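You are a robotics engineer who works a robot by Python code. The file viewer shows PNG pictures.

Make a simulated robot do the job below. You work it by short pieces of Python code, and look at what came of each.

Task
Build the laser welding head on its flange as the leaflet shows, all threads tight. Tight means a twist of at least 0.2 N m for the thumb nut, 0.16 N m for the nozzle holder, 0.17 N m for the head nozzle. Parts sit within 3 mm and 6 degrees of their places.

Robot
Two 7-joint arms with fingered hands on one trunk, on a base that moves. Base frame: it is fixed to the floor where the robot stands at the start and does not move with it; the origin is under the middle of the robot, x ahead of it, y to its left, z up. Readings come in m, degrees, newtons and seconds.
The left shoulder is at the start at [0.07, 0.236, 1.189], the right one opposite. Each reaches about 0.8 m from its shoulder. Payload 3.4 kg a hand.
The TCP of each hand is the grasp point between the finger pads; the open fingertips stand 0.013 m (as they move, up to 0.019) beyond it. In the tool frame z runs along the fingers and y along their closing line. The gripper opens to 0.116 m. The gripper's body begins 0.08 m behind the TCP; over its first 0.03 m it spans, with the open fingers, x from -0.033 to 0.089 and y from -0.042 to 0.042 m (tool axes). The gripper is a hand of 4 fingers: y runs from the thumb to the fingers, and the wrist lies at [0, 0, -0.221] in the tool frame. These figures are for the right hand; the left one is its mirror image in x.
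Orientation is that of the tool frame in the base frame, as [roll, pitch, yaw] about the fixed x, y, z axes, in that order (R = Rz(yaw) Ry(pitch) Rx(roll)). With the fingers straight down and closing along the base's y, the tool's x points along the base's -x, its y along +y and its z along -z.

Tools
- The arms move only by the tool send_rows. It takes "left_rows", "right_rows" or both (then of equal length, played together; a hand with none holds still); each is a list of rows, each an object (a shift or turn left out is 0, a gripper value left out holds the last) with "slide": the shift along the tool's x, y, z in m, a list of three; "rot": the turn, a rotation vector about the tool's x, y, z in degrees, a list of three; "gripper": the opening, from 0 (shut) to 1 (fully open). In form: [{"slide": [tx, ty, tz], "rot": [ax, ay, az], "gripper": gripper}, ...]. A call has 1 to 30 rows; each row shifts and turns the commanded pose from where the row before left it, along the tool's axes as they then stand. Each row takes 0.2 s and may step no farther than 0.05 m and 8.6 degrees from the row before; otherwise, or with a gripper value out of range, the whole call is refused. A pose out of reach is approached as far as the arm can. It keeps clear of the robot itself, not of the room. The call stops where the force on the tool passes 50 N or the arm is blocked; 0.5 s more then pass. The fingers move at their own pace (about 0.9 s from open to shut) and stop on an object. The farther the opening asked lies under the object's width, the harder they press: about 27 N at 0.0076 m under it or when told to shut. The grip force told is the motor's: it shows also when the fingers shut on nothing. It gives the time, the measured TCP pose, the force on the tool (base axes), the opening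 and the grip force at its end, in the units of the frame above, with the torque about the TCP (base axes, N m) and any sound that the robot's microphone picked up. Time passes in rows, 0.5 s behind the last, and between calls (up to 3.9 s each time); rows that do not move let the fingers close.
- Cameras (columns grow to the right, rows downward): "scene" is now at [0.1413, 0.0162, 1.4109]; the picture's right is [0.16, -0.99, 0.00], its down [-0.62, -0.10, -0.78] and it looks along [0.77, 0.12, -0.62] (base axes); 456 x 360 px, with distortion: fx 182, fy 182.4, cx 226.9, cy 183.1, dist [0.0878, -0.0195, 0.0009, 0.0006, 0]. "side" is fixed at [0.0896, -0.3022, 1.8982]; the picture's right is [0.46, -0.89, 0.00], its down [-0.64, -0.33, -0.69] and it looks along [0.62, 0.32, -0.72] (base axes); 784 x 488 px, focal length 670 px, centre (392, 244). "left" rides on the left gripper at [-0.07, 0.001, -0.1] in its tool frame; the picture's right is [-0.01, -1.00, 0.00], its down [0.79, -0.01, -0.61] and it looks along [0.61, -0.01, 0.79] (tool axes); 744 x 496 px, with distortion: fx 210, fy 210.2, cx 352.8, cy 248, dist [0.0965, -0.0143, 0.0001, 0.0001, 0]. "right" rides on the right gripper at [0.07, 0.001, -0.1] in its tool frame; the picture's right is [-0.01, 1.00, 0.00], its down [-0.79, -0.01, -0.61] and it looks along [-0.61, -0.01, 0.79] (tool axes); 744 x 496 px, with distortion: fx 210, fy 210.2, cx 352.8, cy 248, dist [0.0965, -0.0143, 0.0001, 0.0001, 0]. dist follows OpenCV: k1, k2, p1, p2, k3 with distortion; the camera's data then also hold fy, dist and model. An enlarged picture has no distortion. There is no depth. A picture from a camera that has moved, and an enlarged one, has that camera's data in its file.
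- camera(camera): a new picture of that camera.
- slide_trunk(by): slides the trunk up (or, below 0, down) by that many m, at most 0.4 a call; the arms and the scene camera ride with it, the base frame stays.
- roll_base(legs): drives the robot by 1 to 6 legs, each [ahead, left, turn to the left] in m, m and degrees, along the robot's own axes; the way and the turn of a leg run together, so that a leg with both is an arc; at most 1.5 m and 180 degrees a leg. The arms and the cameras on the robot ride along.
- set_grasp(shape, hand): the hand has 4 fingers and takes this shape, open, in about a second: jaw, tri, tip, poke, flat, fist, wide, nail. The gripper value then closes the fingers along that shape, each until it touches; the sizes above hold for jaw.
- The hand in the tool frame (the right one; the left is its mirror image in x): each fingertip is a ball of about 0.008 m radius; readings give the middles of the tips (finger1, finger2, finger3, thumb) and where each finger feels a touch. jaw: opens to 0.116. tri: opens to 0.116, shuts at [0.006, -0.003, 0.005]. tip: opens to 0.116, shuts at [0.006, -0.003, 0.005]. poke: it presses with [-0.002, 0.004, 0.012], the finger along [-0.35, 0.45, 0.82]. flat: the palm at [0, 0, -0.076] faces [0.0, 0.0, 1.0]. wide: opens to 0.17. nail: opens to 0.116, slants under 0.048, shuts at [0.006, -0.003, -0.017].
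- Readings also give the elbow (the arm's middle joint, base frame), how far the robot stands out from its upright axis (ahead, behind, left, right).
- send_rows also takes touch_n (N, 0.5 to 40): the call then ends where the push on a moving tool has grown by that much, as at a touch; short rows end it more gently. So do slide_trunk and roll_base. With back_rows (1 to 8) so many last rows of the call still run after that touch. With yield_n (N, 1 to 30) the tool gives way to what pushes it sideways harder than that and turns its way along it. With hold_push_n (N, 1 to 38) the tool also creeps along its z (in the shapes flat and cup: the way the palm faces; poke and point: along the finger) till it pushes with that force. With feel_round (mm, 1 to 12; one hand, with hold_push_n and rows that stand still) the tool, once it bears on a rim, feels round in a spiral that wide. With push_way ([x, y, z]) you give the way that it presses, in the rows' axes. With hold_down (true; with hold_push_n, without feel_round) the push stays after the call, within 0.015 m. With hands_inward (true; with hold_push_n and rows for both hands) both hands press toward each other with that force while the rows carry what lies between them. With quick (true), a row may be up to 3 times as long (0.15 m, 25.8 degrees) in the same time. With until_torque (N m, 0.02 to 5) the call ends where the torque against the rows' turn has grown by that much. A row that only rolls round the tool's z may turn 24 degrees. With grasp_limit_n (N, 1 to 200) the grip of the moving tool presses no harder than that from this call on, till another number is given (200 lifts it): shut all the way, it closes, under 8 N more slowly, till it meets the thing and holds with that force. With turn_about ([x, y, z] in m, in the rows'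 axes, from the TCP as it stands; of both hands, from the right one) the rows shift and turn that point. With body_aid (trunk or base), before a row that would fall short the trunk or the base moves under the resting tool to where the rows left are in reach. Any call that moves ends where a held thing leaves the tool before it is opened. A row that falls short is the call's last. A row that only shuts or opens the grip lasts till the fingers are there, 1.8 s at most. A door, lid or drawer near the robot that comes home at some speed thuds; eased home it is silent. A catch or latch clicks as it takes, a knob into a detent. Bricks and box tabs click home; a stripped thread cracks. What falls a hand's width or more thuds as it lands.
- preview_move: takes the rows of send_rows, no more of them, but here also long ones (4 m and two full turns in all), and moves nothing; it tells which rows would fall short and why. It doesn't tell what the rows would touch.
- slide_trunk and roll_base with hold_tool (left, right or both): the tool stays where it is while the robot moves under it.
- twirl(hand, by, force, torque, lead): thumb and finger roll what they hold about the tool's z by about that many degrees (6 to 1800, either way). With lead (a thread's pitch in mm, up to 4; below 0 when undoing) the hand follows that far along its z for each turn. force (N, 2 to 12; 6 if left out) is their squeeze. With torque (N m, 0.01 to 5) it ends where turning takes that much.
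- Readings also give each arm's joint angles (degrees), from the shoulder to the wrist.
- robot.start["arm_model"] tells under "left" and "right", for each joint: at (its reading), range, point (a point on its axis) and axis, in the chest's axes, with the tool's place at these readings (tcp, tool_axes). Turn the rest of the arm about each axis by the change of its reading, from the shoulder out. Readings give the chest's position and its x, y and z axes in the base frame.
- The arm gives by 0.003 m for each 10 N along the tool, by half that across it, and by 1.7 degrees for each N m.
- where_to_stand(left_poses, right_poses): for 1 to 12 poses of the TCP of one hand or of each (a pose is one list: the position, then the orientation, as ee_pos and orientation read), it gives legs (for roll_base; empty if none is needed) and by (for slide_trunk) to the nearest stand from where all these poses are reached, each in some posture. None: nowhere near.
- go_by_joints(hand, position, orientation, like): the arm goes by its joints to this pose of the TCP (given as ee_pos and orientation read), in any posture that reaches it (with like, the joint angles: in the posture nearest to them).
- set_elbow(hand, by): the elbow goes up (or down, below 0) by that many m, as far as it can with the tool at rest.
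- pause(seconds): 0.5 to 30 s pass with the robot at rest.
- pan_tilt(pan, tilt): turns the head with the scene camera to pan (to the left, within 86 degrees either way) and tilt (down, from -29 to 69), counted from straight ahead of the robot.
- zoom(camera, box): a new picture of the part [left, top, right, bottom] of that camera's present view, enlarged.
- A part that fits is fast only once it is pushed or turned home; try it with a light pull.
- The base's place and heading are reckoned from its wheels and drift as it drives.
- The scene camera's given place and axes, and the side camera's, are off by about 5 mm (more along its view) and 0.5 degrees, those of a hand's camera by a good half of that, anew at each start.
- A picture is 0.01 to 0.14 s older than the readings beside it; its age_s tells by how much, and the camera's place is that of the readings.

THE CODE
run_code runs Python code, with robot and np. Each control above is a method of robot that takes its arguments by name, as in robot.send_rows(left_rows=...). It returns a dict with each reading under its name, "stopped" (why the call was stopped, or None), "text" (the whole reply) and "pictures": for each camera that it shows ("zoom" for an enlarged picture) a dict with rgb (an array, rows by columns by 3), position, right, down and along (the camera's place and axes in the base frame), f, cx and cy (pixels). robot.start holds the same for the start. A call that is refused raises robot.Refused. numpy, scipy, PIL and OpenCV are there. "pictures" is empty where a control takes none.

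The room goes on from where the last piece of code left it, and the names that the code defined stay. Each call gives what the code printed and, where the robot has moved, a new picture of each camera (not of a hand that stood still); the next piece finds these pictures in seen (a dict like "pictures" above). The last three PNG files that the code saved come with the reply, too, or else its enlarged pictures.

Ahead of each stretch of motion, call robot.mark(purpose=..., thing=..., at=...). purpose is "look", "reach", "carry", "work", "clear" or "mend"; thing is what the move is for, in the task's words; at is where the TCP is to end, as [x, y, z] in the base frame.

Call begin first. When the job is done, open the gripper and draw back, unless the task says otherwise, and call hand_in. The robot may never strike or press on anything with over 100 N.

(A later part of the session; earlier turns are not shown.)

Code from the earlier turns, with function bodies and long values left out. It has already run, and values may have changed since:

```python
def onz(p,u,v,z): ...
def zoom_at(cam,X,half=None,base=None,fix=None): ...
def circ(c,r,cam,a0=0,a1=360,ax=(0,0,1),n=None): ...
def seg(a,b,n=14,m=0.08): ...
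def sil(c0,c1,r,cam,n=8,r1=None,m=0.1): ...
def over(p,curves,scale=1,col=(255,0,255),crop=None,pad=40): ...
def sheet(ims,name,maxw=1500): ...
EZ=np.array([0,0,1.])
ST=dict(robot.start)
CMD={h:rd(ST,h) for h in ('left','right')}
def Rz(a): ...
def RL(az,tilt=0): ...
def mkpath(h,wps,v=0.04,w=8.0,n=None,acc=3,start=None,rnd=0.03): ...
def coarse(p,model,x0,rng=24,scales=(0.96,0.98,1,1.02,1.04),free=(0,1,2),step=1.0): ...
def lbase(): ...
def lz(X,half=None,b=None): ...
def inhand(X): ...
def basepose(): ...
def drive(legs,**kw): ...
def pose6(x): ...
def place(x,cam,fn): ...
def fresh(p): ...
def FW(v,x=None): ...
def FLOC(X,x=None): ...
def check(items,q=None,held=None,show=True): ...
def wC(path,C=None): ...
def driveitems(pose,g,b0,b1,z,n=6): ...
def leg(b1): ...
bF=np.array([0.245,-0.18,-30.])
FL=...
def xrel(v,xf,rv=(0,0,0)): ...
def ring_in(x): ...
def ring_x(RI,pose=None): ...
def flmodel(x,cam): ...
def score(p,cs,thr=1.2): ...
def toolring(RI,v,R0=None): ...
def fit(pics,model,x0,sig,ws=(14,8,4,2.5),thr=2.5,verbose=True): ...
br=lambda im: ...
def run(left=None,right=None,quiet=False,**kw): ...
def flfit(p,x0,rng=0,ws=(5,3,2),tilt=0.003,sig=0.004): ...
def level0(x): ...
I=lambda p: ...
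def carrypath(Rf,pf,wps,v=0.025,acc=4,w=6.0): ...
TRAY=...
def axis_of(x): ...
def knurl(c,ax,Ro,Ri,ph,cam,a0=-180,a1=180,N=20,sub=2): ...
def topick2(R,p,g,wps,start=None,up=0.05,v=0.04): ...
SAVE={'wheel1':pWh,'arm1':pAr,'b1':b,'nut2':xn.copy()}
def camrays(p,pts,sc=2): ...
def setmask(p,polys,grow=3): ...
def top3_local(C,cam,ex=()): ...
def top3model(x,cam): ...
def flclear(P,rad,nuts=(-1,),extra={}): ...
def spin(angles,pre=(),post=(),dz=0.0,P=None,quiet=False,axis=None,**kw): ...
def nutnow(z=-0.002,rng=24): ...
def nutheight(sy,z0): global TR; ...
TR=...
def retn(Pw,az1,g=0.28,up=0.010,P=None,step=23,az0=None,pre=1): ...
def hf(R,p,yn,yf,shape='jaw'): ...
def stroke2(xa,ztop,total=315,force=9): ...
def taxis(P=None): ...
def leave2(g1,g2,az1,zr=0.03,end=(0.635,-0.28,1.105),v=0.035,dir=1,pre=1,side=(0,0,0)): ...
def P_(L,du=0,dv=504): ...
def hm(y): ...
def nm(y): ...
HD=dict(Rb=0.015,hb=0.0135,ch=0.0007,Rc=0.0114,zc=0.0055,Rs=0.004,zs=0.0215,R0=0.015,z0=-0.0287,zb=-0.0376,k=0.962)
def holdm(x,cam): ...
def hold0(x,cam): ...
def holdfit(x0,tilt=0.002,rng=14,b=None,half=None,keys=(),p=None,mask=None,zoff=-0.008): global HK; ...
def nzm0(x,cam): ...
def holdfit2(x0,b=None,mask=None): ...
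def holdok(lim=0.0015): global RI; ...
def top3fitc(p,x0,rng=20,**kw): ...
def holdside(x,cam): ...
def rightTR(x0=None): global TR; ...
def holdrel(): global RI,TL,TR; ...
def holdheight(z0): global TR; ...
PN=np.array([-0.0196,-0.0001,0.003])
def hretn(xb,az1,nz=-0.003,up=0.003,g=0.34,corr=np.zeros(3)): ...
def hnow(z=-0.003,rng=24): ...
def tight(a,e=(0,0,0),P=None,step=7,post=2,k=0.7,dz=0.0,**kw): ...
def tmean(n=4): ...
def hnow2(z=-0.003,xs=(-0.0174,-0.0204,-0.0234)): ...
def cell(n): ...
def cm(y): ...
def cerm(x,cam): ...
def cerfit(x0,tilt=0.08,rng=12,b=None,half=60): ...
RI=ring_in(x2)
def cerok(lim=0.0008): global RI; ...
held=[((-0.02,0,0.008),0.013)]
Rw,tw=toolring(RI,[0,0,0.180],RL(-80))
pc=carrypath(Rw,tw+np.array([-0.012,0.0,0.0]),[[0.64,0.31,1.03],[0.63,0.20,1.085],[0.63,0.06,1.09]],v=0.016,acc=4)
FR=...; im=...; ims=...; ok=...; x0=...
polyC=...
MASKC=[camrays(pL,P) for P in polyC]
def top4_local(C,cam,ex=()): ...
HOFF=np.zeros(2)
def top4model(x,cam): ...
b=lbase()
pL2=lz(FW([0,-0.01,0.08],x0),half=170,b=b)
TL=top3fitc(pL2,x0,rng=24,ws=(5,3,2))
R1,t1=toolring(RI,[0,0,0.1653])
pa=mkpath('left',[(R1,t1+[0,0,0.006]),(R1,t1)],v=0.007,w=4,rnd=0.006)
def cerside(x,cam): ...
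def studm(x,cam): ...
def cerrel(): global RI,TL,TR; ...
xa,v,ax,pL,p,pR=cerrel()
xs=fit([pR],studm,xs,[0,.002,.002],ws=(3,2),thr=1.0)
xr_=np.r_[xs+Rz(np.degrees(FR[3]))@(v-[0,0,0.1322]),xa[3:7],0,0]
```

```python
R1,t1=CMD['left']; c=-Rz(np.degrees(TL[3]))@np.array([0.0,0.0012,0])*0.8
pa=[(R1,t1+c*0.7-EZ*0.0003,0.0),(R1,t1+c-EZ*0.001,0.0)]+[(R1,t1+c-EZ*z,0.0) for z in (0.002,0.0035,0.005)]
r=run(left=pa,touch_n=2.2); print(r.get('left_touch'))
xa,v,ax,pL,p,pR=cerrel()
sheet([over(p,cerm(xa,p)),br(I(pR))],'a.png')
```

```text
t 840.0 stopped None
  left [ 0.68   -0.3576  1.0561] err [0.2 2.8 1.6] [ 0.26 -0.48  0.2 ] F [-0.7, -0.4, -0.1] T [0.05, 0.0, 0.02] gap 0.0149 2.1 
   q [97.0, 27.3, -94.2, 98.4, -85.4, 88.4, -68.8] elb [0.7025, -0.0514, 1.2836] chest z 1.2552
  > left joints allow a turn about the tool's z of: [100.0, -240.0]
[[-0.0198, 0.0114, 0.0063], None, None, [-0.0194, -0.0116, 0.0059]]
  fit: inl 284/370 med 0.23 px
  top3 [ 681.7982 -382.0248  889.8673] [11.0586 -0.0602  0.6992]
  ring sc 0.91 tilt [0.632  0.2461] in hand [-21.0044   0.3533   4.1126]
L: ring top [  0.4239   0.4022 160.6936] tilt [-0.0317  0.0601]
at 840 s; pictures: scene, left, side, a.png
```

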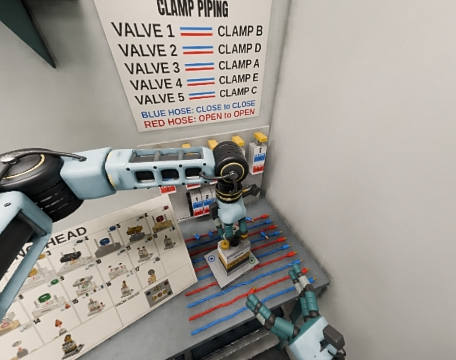

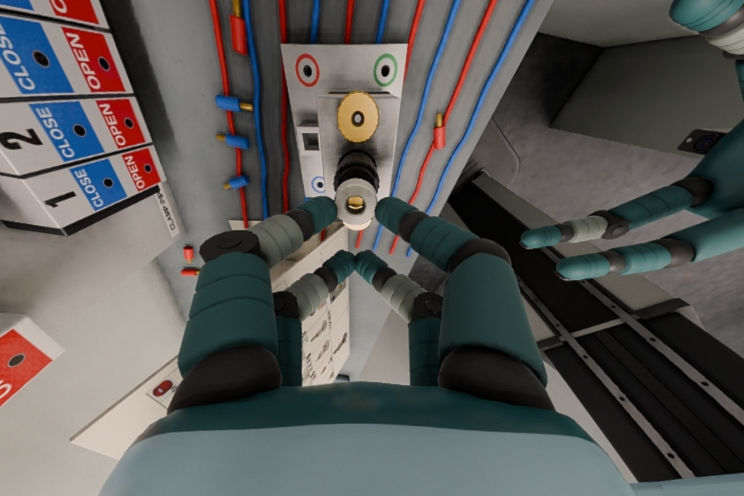

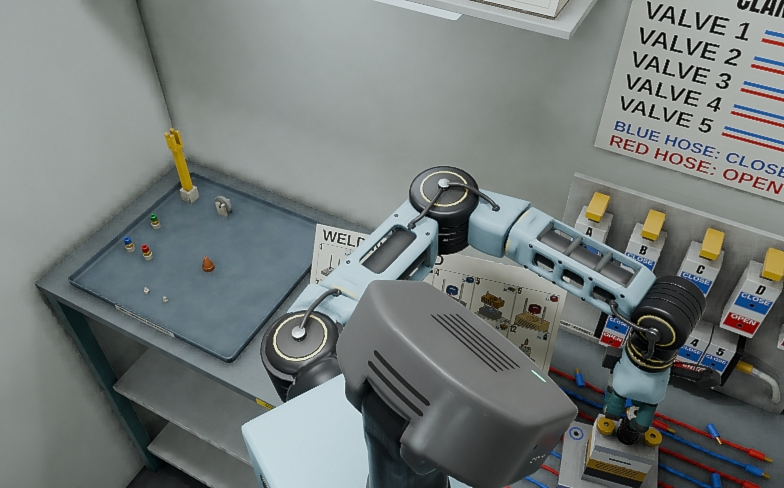

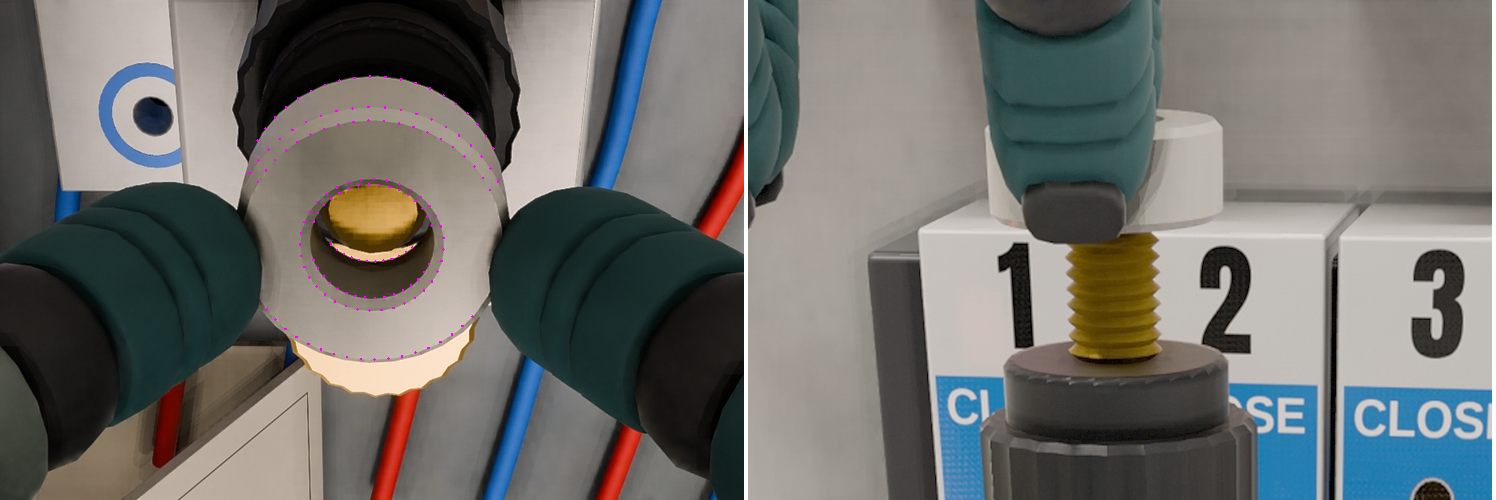

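```python
R1,t1=CMD['left']; dn=-pose6(TL)[0]@EZ; c=-Rz(np.degrees(TL[3]))@np.array([0.0001,0.0003,0])
dn=-EZ
pa=[(R1,t1+c*min(1,z/0.004)+dn*z,0.0) for z in (0.002,0.005,0.008,0.0105,0.012,0.0132,0.0142)]
r=run(left=pa,touch_n=2.2); print(r.get('left_touch'))
xa,v,ax,pL,p,pR=cerrel()
sheet([over(p,cerm(xa,p)),br(I(pR))],'a.png')
```

```text
t 841.9 stopped None
  left [ 0.68   -0.3586  1.0422] err [0.2 2.1 1.9] [ 0.26 -0.48  0.2 ] F [0.2, -1.1, 2.1] T [-0.03, 0.01, -0.03] gap 0.0149 3.0 
   q [95.7, 27.3, -95.1, 98.4, -86.8, 87.1, -68.7] elb [0.7019, -0.0547, 1.2756] chest z 1.2553
  > left joints allow a turn about the tool's z of: [100.0, -240.0]
[[-0.0198, 0.0124, 0.0058], None, None, [-0.02, -0.0122, 0.0045]]
  fit: inl 288/370 med 0.20 px
  top3 [ 681.6449 -381.6271  889.4651] [11.072  -0.0123  0.7636]
  ring sc 0.70 tilt [0.7714 0.6811] in hand [-21.3432   0.3114   3.6297]
L: ring top [  0.3417  -0.5161 147.38  ] tilt [0.1242 0.5079]
at 842 s; pictures: scene, left, side, a.png
```

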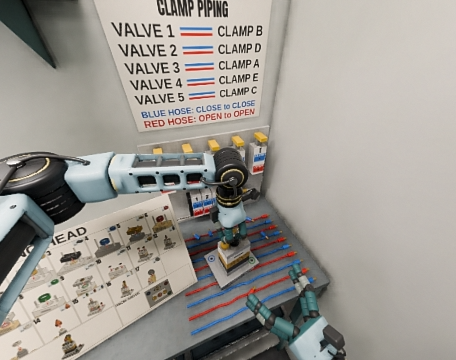

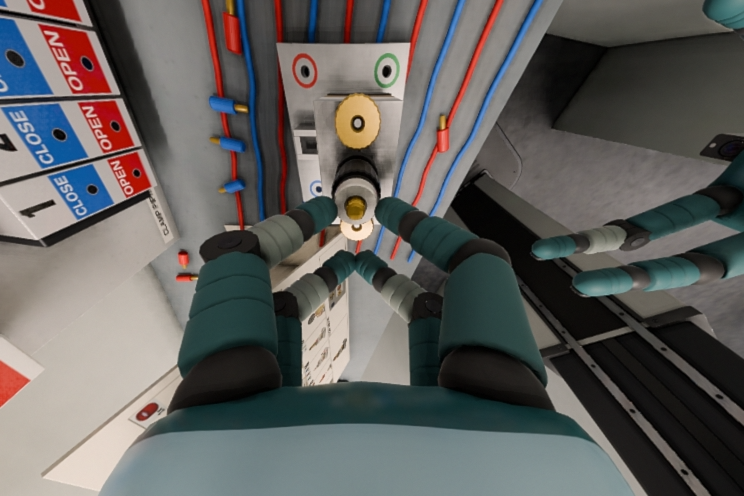

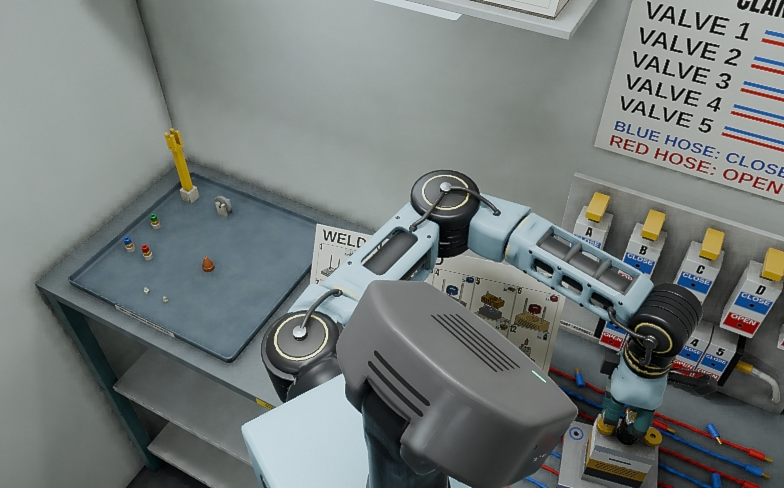

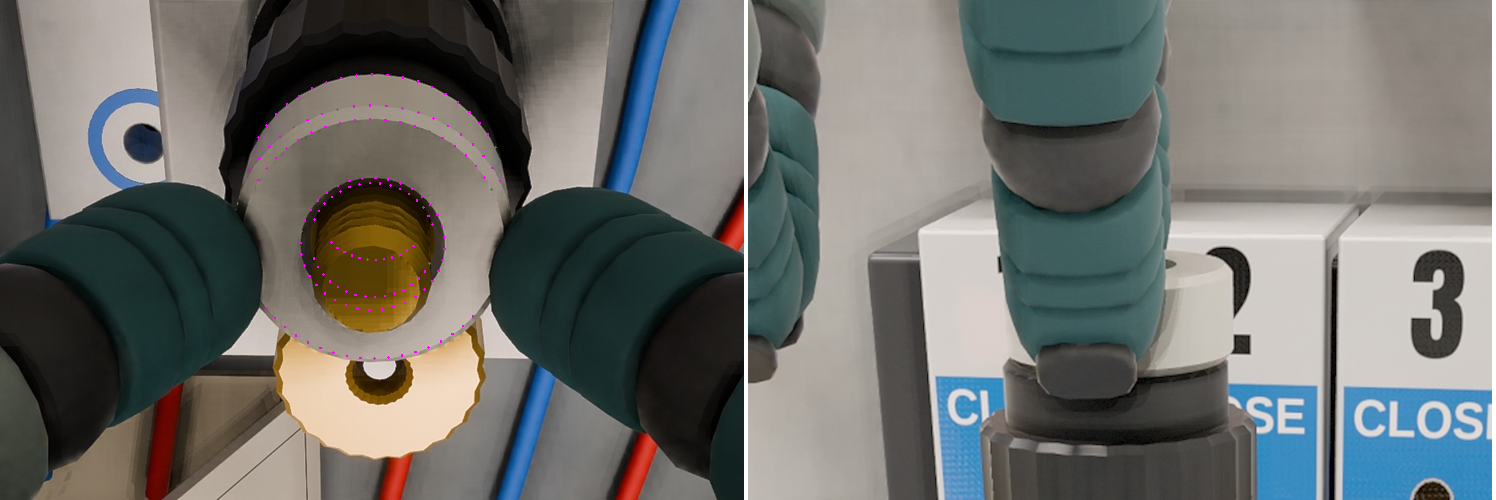

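```python
TRAY.pop('ceramic',None)
robot.mark(purpose='clear',thing='ceramic ring',at=[0.635,-0.28,1.105])
pl=leave2(0.30,0.36,50,zr=0.035,pre=2,v=0.03); pl[0]=(pl[0][0],CMD['left'][1],0.30); pl[1]=(pl[1][0],CMD['left'][1]+EZ*0.001,0.30)
print([np.round(FLOC(p[1]+p[0]@PN)*1000) for p in pl[:8]]); q=check(wC(pl))
r=run(left=pl)
pR=zoom_at('right',FW([0,0,0.135],FR),half=40)
bT=[0.21,0.12,-30]
Rh=RL(162); ph=np.array([*TRAY['nozzle'],0.915])-Rh@np.array([-0.0204,0,0])
robot.mark(purpose='reach',thing='head nozzle',at=[float(a) for a in ph-EZ*0.047])
r=drive([leg(bT)])
pp=topick2((162,Rh),ph,0.34,[[0.62,0.18,1.12],[0.69,0.37,1.05]],up=0.04)
q=check(wC(pp))
r=run(left=pp)
b=lbase(); pN=lz([*TRAY['nozzle'],0.868],half=62,b=b)
sheet([br(I(pR)),I(pN)],'a.png')
```

```text
[array([ -0.,   0., 147.]), array([ -0.,   0., 148.]), array([ -0.,   0., 155.]), array([ -1.,   0., 173.]), array([ -0.,   3., 183.]), array([  1.,   9., 185.]), array([  1.,  14., 187.]), array([  2.,  20., 188.])]
n 23 ik err 0.0 dq 8 qmin [ 95.  27. -96.  97. -87.  87. -70.] qmax [109.  42. -93. 119. -75.  90.  66.] end [109.  42. -96. 119. -75.  89.  66.] 
   {'hand-stack': (-0.012, 0)}
t 847.7 stopped None
  left [ 0.6359 -0.279   1.1051] err [0.9 1.  0.1] [ 0.24 -0.33 -0.  ] F [-0.3, 0.5, -0.1] T [-0.02, -0.03, 0.03] gap 0.0421 0.1 
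   q [109.1, 41.9, -95.6, 119.8, -74.6, 89.5, 67.0] elb [0.694, 0.0221, 1.324] chest z 1.2528
  > left joints allow a turn about the tool's z of: [240.0, -130.0]
t 850.0 stopped None
  left [0.5962 0.0244 1.1044] err [0. 0. 0.] [ 0.38 -0.32  0.01] F [-0.7, 0.0, -1.1] T [0.02, -0.01, 0.0] gap 0.0421 0.1 
   q [109.1, 41.9, -95.6, 119.6, -74.5, 89.6, 66.8] elb [0.6576, 0.3269, 1.3244] chest z 1.2532
  base [0.213, 0.1241, -30.6] out [0.448, 0.263, 0.458, 0.464] [0.2138, 0.1216, 1.2532] -30.41
n 19 ik err 0.0 dq 8 qmin [ 105.   45. -121.   96.  -97.   74.   67.] qmax [115. 115. -96. 137. -73. 102.  92.] end [ 105.  108. -121.   96.  -96.   74.   92.] 
   {'hand-bench': (0.049, 18)}
t 855.2 stopped None
  left [0.7609 0.4798 0.9209] err [0.5 3.5 5.9] [ 0.25 -0.19  0.1 ] F [-0.8, 0.6, -0.3] T [-0.01, 0.0, -0.01] gap 0.0409 0.1 
   q [104.3, 109.6, -118.7, 97.8, -97.3, 75.4, 92.9] elb [0.4722, 0.5539, 1.2198] chest z 1.2505
  > left joints allow a turn about the tool's z of: [260.0, -80.0]
at 855 s; pictures: scene, right, left, side, a.png
```

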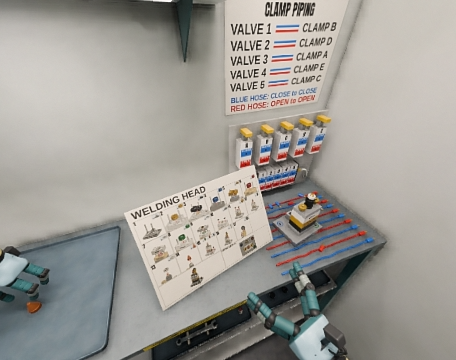

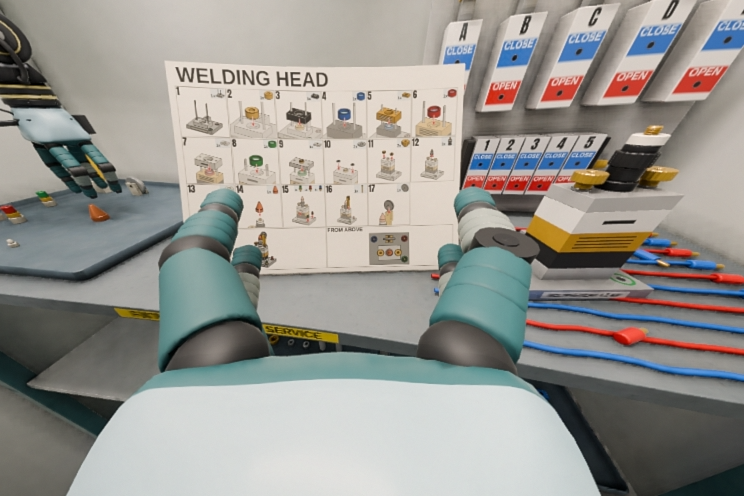

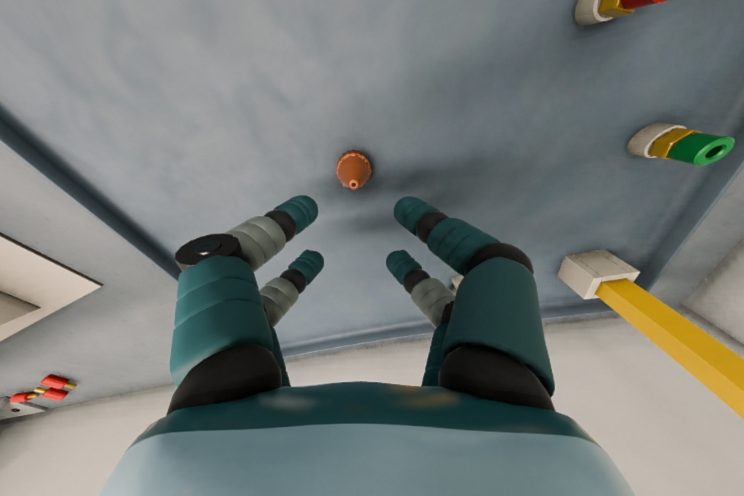

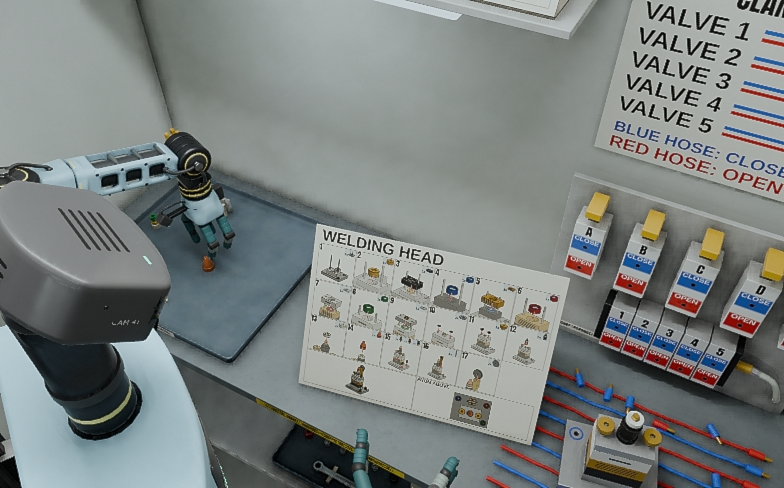

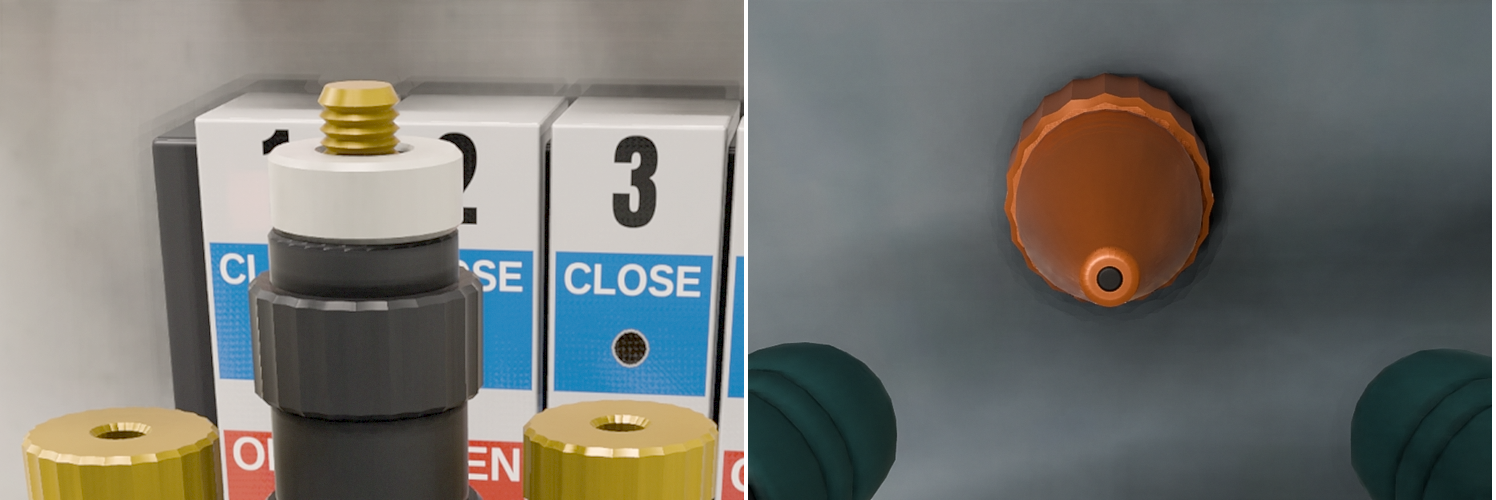

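```python
ZD=dict(R=0.013,h=0.0098,ch=0.0008,k=0.96,Rc=0.0118,zt=0.024,rh=0.0013,rt=0.003); ZK=[]
def conesil(c0,r0,c1,r1,cam,n=10):
    a=c1-c0; H=np.linalg.norm(a); a/=H; apex=c0+a*H*r0/(r0-r1); e=np.array(cam['position'])-apex; h=e@a; e=e-a*h; D=np.linalg.norm(e); e/=D; f=np.cross(a,e)
    cs=-h*(r0-r1)/H/D
    if abs(cs)>0.93: return []
    sn=np.sqrt(1-cs*cs); return [seg(c0+r0*(cs*e+s_*sn*f),c1+r1*(cs*e+s_*sn*f),n,0.15) for s_ in (1,-1)]
def nozm(x,cam):
    D=dict(ZD); D.update(zip(ZK,x[10:])); c=x[:3]; ax=axis_of(x); R=D['R']; ch=D['ch']; k=D['k']
    o=knurl(c,ax,R-ch,(R-ch)*k,x[9],cam,-90,90,N=20)+knurl(c-ax*ch,ax,R,R*k,x[9],cam,-100,100,N=20)+knurl(c-ax*(D['h']-ch),ax,R,R*k,x[9],cam,-45,45,N=20)
    o+=[circ(c+ax*D['zt'],D['rh'],cam,0,340,ax,n=18),circ(c,D['Rc'],cam,-100,100,ax)]
    if cam.setdefault('_cs',len(conesil(c,D['Rc'],c+ax*(D['zt']-0.0006),D['rt'],cam))>0): o+=conesil(c,D['Rc'],c+ax*(D['zt']-0.0006),D['rt'],cam) or [circ(c,D['Rc'],cam,-100,100,ax,n=10)]*2
    return o
def noz0(x,cam):
    D=ZD; c=x[:3]; ax=axis_of(x); R=D['R']-0.0003
    return [circ(c-ax*D['ch'],R,cam,-110,110,ax),circ(c-ax*(D['h']-D['ch']),R,cam,-45,45,ax),circ(c+ax*D['zt'],D['rh'],cam,0,340,ax,n=24),circ(c,D['Rc'],cam,-100,100,ax)]
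def nozfit(x0,tilt=0.002,rng=14,b=None,half=None,keys=(),p=None,scales=(0.98,0.99,1,1.01,1.02)):
    global ZK
    x=np.r_[np.array(x0[:9]),0.]
    if p is None:
        b=b or lbase(); half=half or 58*0.12/np.linalg.norm(x[:3]-b['position']); p=lz(x[:3]+EZ*0.005,half=min(half,110),b=b)
    if rng: x=coarse(p,noz0,x,rng=rng,scales=scales)
    x=fit([p],noz0,x,[.004,.004,.004,0,0,0,0,tilt,tilt,0],ws=(6,4,3),verbose=False,thr=1.2); best=None; ZK=[]
    for ph in np.radians(np.arange(0,18,3.6)):
        p.pop('_kn',None); y=fit([p],nozm,np.r_[x[:9],ph],[.002,.002,.002,0,0,0,0,tilt,tilt,0.03],ws=(3,2),verbose=False,thr=1.2); sc=score(p,nozm(y,p),thr=0.8)
        if best is None or sc>best[0]: best=(sc,y)
    p.pop('_kn',None); sc,y=best
    if keys:
        ZK=list(keys); y=fit([p],nozm,np.r_[y,[ZD[k] for k in ZK]],[.002,.002,.002,0,0,0,0,tilt,tilt,0.03]+[0.01 if k=='k' else 0.001 for k in ZK],ws=(6,4,3,2),thr=1.2); ZD.update(zip(ZK,y[10:])); print({k:round(ZD[k]*1000,2) for k in ZK}); ZK=[]; y=y[:10]; sc=score(p,nozm(y,p),thr=0.8)
    print('  nozzle sc %.2f'%sc,y[:3],'tilt',np.degrees(y[7:9]),'in hand',inhand(y[:3])*1000,'phase %.1f'%(np.degrees(y[9])%18)); return y,p
c0=onz(pN,1109-748,203,0.862); print(c0)
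xn,pN=nozfit(np.r_[c0,0.013,0,0,0,0,0],p=pN,scales=(0.94,0.96,0.98,1,1.02,1.04,1.06),keys=('h','ch','k','Rc','zt','rh'))
xn,pN=nozfit(xn,p=pN,rng=0,keys=('h','ch','k','Rc','zt','rh'))
p1=SAVE['noz1']; x1_,p1=nozfit(np.r_[onz(p1,1056-748,172,0.8635),0.013,0,0,0,0,0],p=p1,rng=20,scales=(0.96,0.98,1,1.02,1.04),keys=('h','rt','zt'))
sheet([br(over(pN,nozm(xn,pN))),br(over(p1,nozm(x1_,p1)))],'a.png')
```

```text
[0.7378 0.4823 0.862 ]
  fit: inl 133/175 med 0.37 px
{'h': np.float64(10.21), 'ch': np.float64(0.86), 'k': np.float64(960.52), 'Rc': np.float64(11.81), 'zt': np.float64(23.89), 'rh': np.float64(1.39)}
  nozzle sc 0.58 [0.7399 0.4816 0.8567] tilt [ 0.1599 -0.0292] in hand [-21.136    1.2426  58.3264] phase 2.7
  fit: inl 159/175 med 0.21 px
{'h': np.float64(11.26), 'ch': np.float64(0.84), 'k': np.float64(963.16), 'Rc': np.float64(11.81), 'zt': np.float64(23.75), 'rh': np.float64(1.41)}
  nozzle sc 0.67 [0.7401 0.4816 0.8561] tilt [ 0.1288 -0.0189] in hand [-20.9565   1.244   58.9025] phase 2.5
  fit: inl 154/175 med 0.14 px
{'h': np.float64(11.37), 'rt': np.float64(3.48), 'zt': np.float64(23.73)}
  nozzle sc 0.81 [0.7404 0.4751 0.8591] tilt [ 0.0162 -0.2762] in hand [-18.6477   7.3544  55.8947] phase 2.4
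at 855 s; pictures: a.png
```

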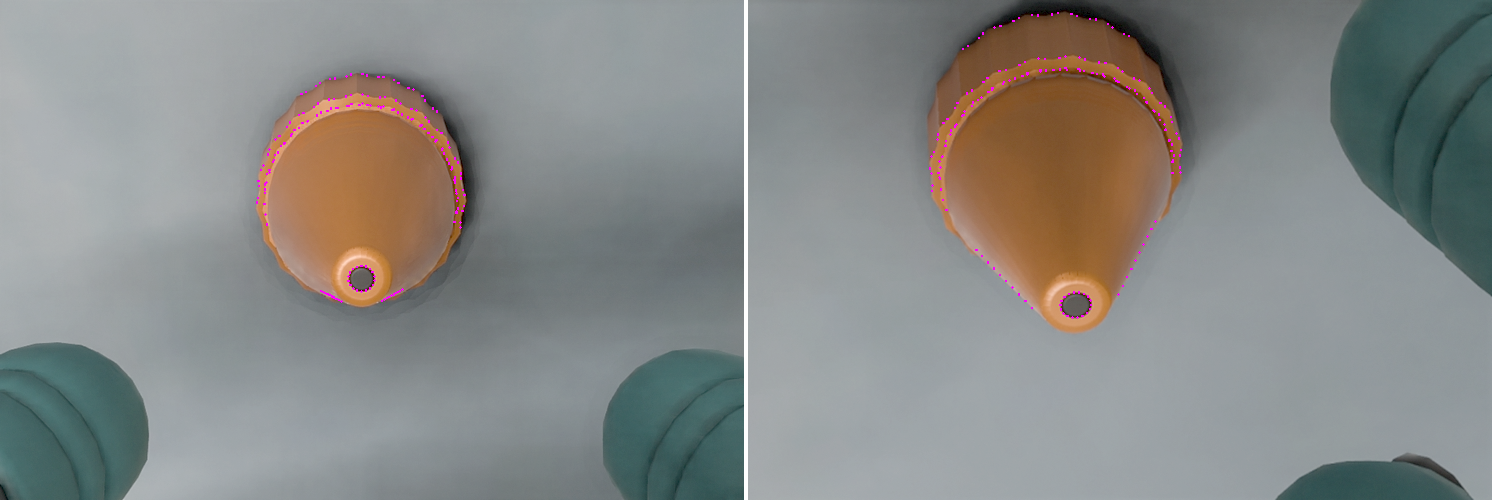

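```python
for k in ('R','h','ch','Rc','zt','rh','rt'): ZD[k]*=0.966
ZD['Rc']=0.0111
xn[:3]=pN['position']+(xn[:3]-pN['position'])*0.966
xn,pN=nozfit(xn,p=pN,rng=0,keys=('Rc',)); print(ZD)
NZ=np.array([-0.0204,-0.0003,0.0035])
Rg=RL(162); tg=xn[:3]-Rg@NZ
pa=mkpath('left',[(Rg,tg+EZ*0.02,0.32),(Rg,tg,0.31)],v=0.012,rnd=0.01)
r=run(left=pa)
x1,p=nozfit(xn,rng=24,scales=(0.96,0.98,1,1.02,1.04)); br(over(p,nozm(x1,p))).save('a.png')
```

```text
fit: inl 153/175 med 0.14 px
{'Rc': np.float64(10.99)}
  nozzle sc 0.74 [0.7384 0.4821 0.8616] tilt [ 0.0803 -0.0153] in hand [-22.7134   1.2754  53.4057] phase 2.5
{'R': 0.012558, 'h': np.float64(0.010982555564635607), 'ch': np.float64(0.0008098703239694195), 'k': np.float64(0.9631638641331721), 'Rc': np.float64(0.010988714582217266), 'zt': np.float64(0.022925958685354388), 'rh': np.float64(0.0013593969518177808), 'rt': np.float64(0.003361071767909516)}
t 857.3 stopped None
  left [0.7581 0.4777 0.8679] err [0.4 2.2 2.8] [ 0.25 -0.19  0.2 ] F [0.2, -0.4, -0.4] T [0.0, -0.02, -0.02] gap 0.037 0.1 
   q [102.2, 104.4, -128.6, 93.1, -95.3, 63.3, 93.6] elb [0.4971, 0.5475, 1.2269] chest z 1.2556
  > left joints allow a turn about the tool's z of: [260.0, -80.0]
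  nozzle sc 0.82 [0.7373 0.4831 0.8628] tilt [ 0.0705 -0.0133] in hand [-21.7301  -0.8864   2.3149] phase 2.5
at 857 s; pictures: scene, left, side, a.png
```

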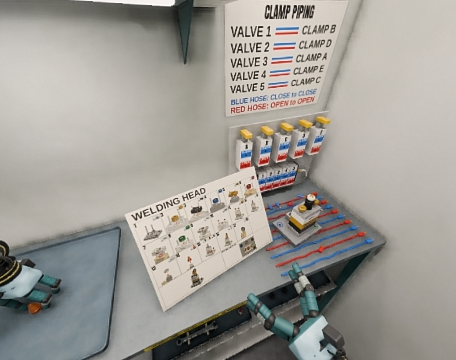

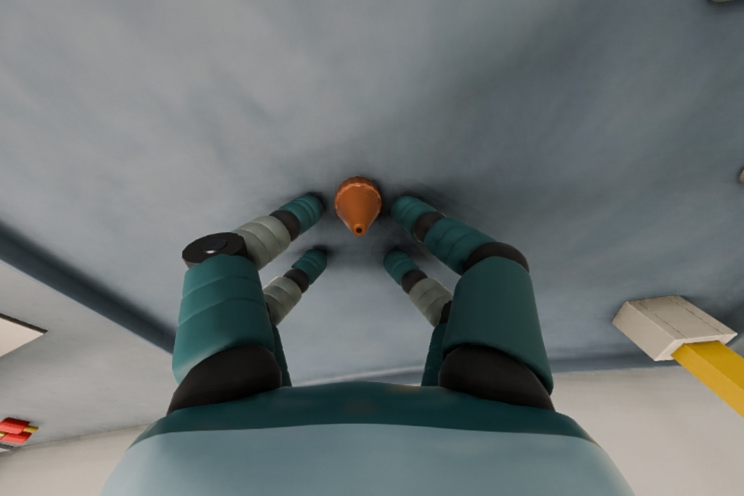

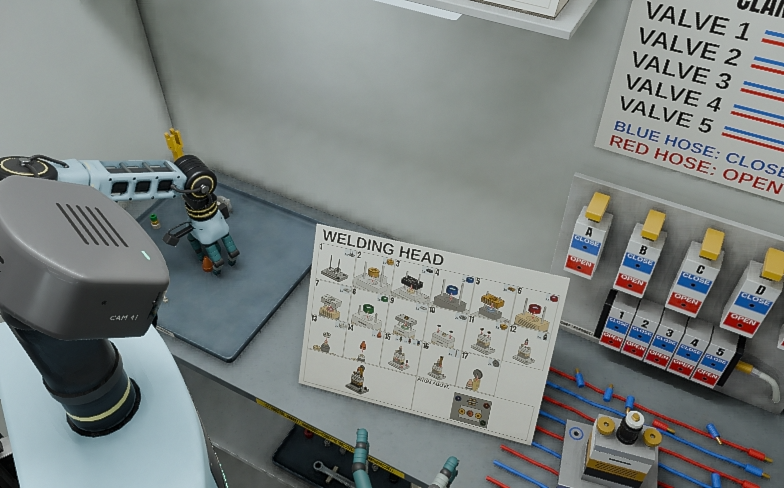

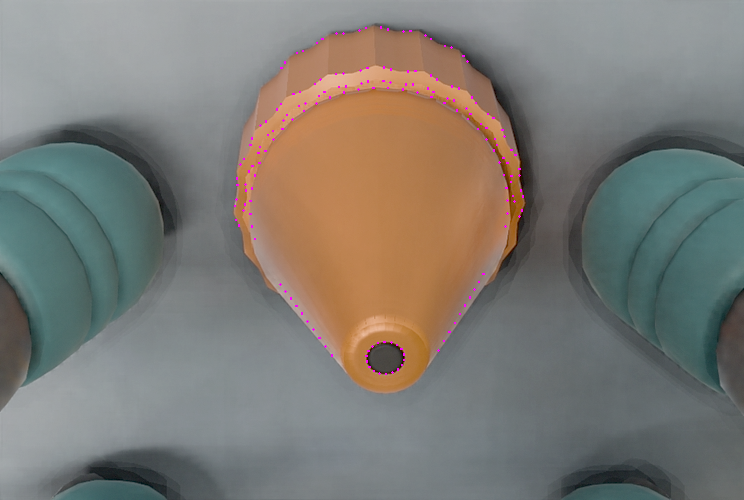

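```python
R,t=CMD['left']; e=inhand(x1[:3])-NZ; e[2]=0; t2=t+R@e*0.75
pa=[(R,t2,0.285),(R,t2-EZ*0.0006,0.285),(R,t2-EZ*0.0012,0.285),(R,t2-EZ*0.0018,0.285)]
r=run(left=pa,touch_n=2.5); print(r.get('left_touch'),r['left_fingertips'])
x1,p=nozfit(x1,rng=20); br(over(p,nozm(x1,p))).save('a.png')
```

```text
t 858.9 stopped stopped in row 4 (left hand): the force on the tool changed by as much as was asked; the commanded pose now lies on the row's line, as far along as the tool got
  left [0.7573 0.4788 0.8677] err [0.4 2.6 2.9] [ 0.25 -0.19  0.2 ] F [-1.0, 0.2, 0.3] T [-0.02, 0.01, 0.02] gap 0.0317 0.1 
   q [95.0, 104.1, -122.3, 93.9, -93.7, 62.5, 93.7] elb [0.4951, 0.5509, 1.2302] chest z 1.249
  > left joints allow a turn about the tool's z of: [260.0, -80.0]
  > stopped in row 4 (left hand): the force on the tool changed by as much as was asked; the commanded pose now lies on the row's line, as far along as the tool got
None [[-0.0184, 0.025, 0.0049], [0.0186, 0.0233, 0.0058], [0.0189, -0.0238, 0.0056], [-0.0194, -0.0235, 0.0056]]
  nozzle sc 0.79 [0.7375 0.4828 0.8628] tilt [0.0726 0.0115] in hand [-20.4697  -0.2425   2.0069] phase 2.4
at 859 s; pictures: scene, left, side, a.png
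```

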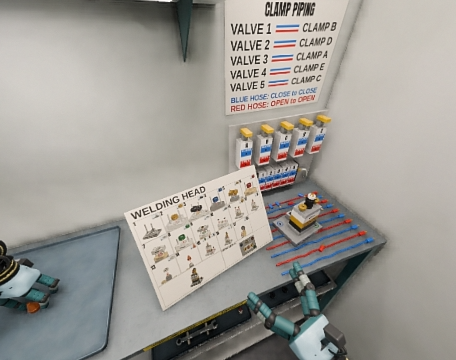

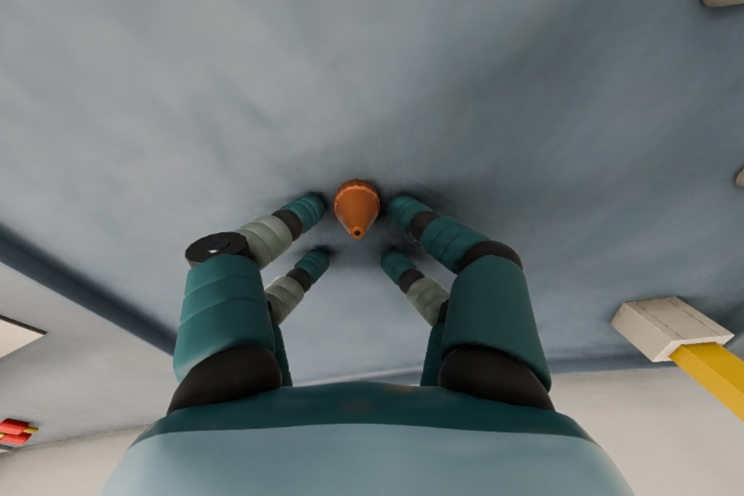

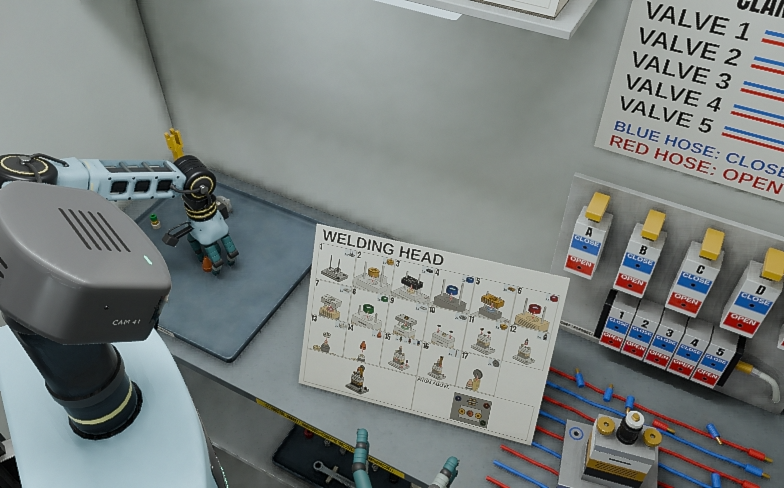

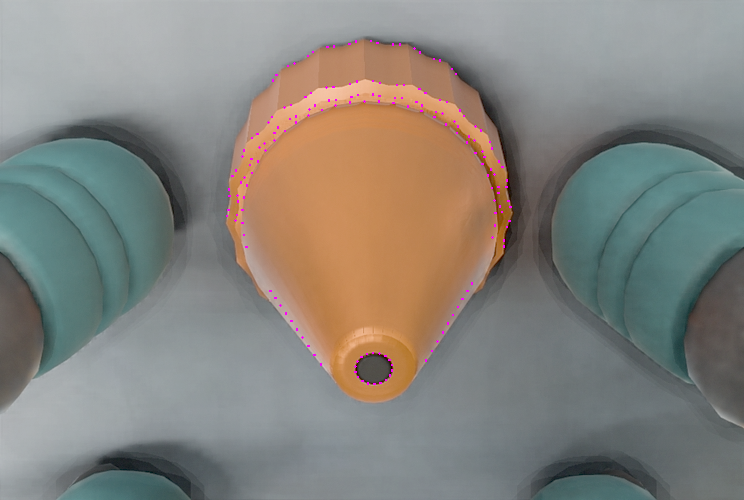

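```python
R,t=CMD['left']
r=run(left=[(R,t,0.285)]*1+[(R,t,0.0)]*7,grasp_limit_n=7,hold_push_n=3); print(r.get('left_touch'),r['left_fingertips'])
x2,p=nozfit(x1,tilt=0.05,rng=12); RI=ring_in(x2); ims=[br(over(p,nozm(x2,p)))]
def nozok(lim=0.0008):
    global RI
    x,p=nozfit(ring_x(RI),tilt=0.08,rng=12); n=ring_in(x); d=np.linalg.norm(n[1]-RI[1]); da=np.degrees(np.linalg.norm(n[0]-RI[0])); RI=n; print('  moved %.2f mm %.1f deg'%(d*1000,da),np.degrees(n[0][:2])); return d<lim and da<3,br(over(p,nozm(x,p)))
if abs(RI[1][0]+0.0204)<0.001 and r['left_touch'][0] and r['left_touch'][3]:
    robot.mark(purpose='carry',thing='head nozzle',at=[0.70,-0.39,1.05])
    R,t=CMD['left']
    r=run(left=[(R,t+EZ*z,0.0) for z in (0.002,0.006,0.012,0.018,0.022)]); print(r.get('left_touch'),r['left_fingertips'])
    ok,im=nozok(); ims.append(im)
sheet(ims,'a.png')
```

```text
t 861.0 stopped None
  left [0.7577 0.4787 0.8684] err [0.8 2.5 2.9] [ 0.25 -0.19  0.2 ] F [0.1, -0.3, 1.0] T [-0.07, 0.03, 0.02] gap 0.0144 7.0 
   q [94.9, 103.9, -122.4, 93.8, -93.5, 62.3, 93.7] elb [0.4955, 0.5484, 1.23] chest z 1.249
  > left joints allow a turn about the tool's z of: [260.0, -80.0]
[[-0.0187, 0.0141, 0.0054], None, None, [-0.0184, -0.0121, 0.0037]] [[-0.0186, 0.0176, 0.0043], [0.0193, 0.0077, 0.0044], [0.0186, -0.0042, 0.004], [-0.0184, -0.0188, 0.0044]]
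  nozzle sc 0.74 [0.7371 0.4824 0.8641] tilt [-0.3512 -0.4948] in hand [-20.7315   0.2992   1.3757] phase 1.5
t 862.5 stopped None
  left [0.7579 0.479  0.8881] err [1.  2.8 0.6] [ 0.22 -0.28  0.2 ] F [-0.8, -0.2, -0.7] T [-0.01, -0.05, 0.01] gap 0.0142 6.9 
   q [95.0, 106.3, -118.2, 96.0, -94.4, 66.6, 93.6] elb [0.4841, 0.5533, 1.2297] chest z 1.249
  > left joints allow a turn about the tool's z of: [260.0, -80.0]
[[-0.0185, 0.0131, 0.004], None, None, [-0.0174, -0.0115, 0.0036]] [[-0.0186, 0.0176, 0.0043], [0.0193, 0.0077, 0.0044], [0.0186, -0.0042, 0.004], [-0.0196, -0.0169, 0.0047]]
  nozzle sc 0.79 [0.7371 0.4822 0.8855] tilt [-1.8944 -0.1672] in hand [-20.6505   0.4598   2.0087] phase 1.5
  moved 0.66 mm 1.6 deg [-1.749  0.744]
at 862 s; pictures: scene, left, side, a.png
```

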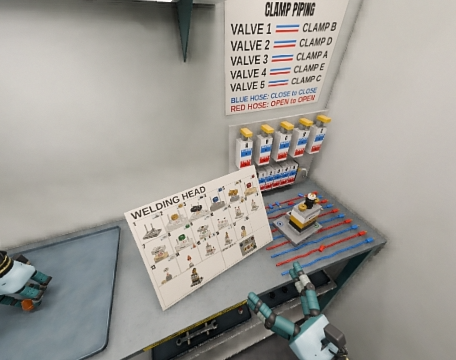

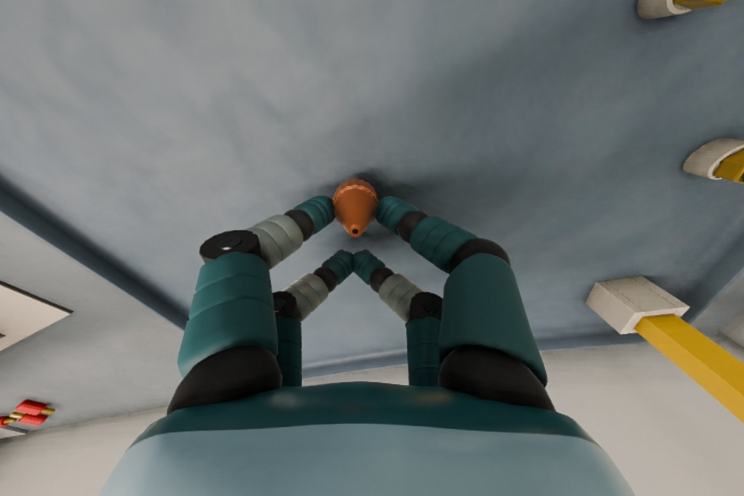

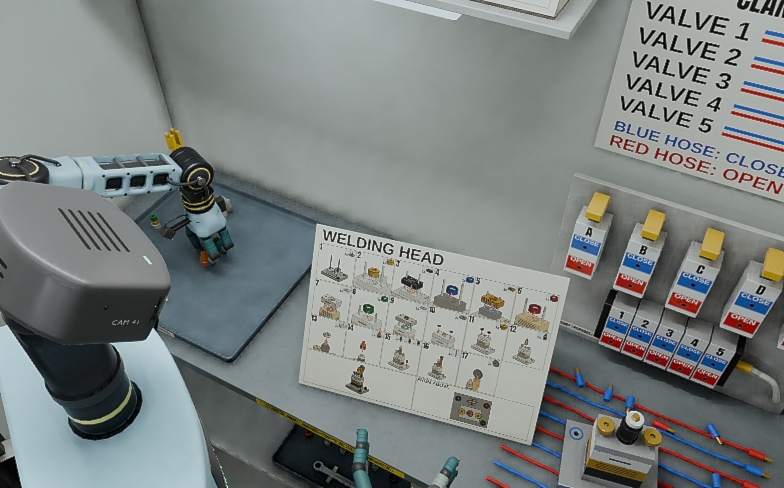

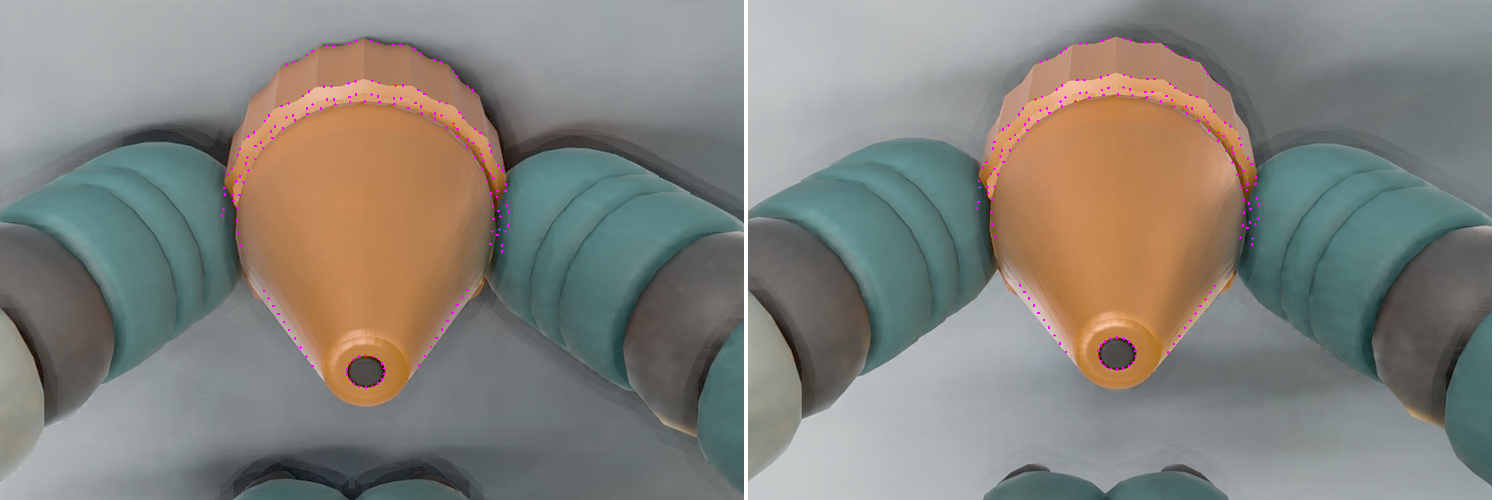

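```python
R0,t0=CMD['left']; FL[4:6]=0
Rw,tw=toolring(RI,[0,0,0.186],RL(148))
pc=carrypath(Rw,tw+np.array([-0.012,0.0,0.0]),[t0+[-0.012,-0.012,0.03],[0.675,0.38,0.99],[0.645,0.29,1.055],[0.635,0.19,1.095],[0.635,0.05,1.095]],v=0.018,acc=4)
held=[((-0.02,0,0.004),0.013)]
q=check(wC(pc),held=held); print(pc[-1][1])
q2=check(driveitems(pc[-1][:2],0,basepose(),np.array(bF,float),ST['chest position'][2]),q=q,held=held)
r=run(left=pc[:12]); print(r.get('left_touch'))
ok,im=nozok(); im.save('a.png')
```

```text
n 42 ik err 0.0 dq 4 qmin [  95.   18. -118.   82.  -98.   67.   94.] qmax [105. 117. -92. 139. -77.  98. 159.] end [ 99.  18. -94.  82. -79.  91. 151.] 
   {'hand-bench': (0.021, 0)}
[ 0.6538 -0.0917  1.0776]
n 6 ik err 0.0 dq 1 qmin [ 99.  19. -94.  82. -79.  91. 151.] qmax [ 99.  19. -94.  82. -79.  91. 151.] end [ 99.  19. -94.  82. -79.  91. 151.] 
   {'hand-stack': (0.016, 5)}
t 865.4 stopped None
  left [0.6698 0.3693 0.9995] err [-1.7  1.6  0.8] [-0.   -0.42 -0.07] F [0.2, -0.8, -1.5] T [0.0, -0.02, -0.02] gap 0.0141 7.0 
   q [96.6, 117.2, -100.4, 132.0, -95.3, 88.6, 113.5] elb [0.4358, 0.5637, 1.232] chest z 1.2495
  > left joints allow a turn about the tool's z of: [280.0, -60.0]
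[[-0.0195, 0.0132, 0.004], None, None, [-0.0174, -0.0117, 0.0042]]
  nozzle sc 0.80 [0.6521 0.3749 0.9969] tilt [-2.6086  0.3289] in hand [-20.6796   0.4955   2.0274] phase 15.4
  moved 0.05 mm 1.3 deg [-3.0282  0.8243]
at 865 s; pictures: scene, left, side, a.png
```

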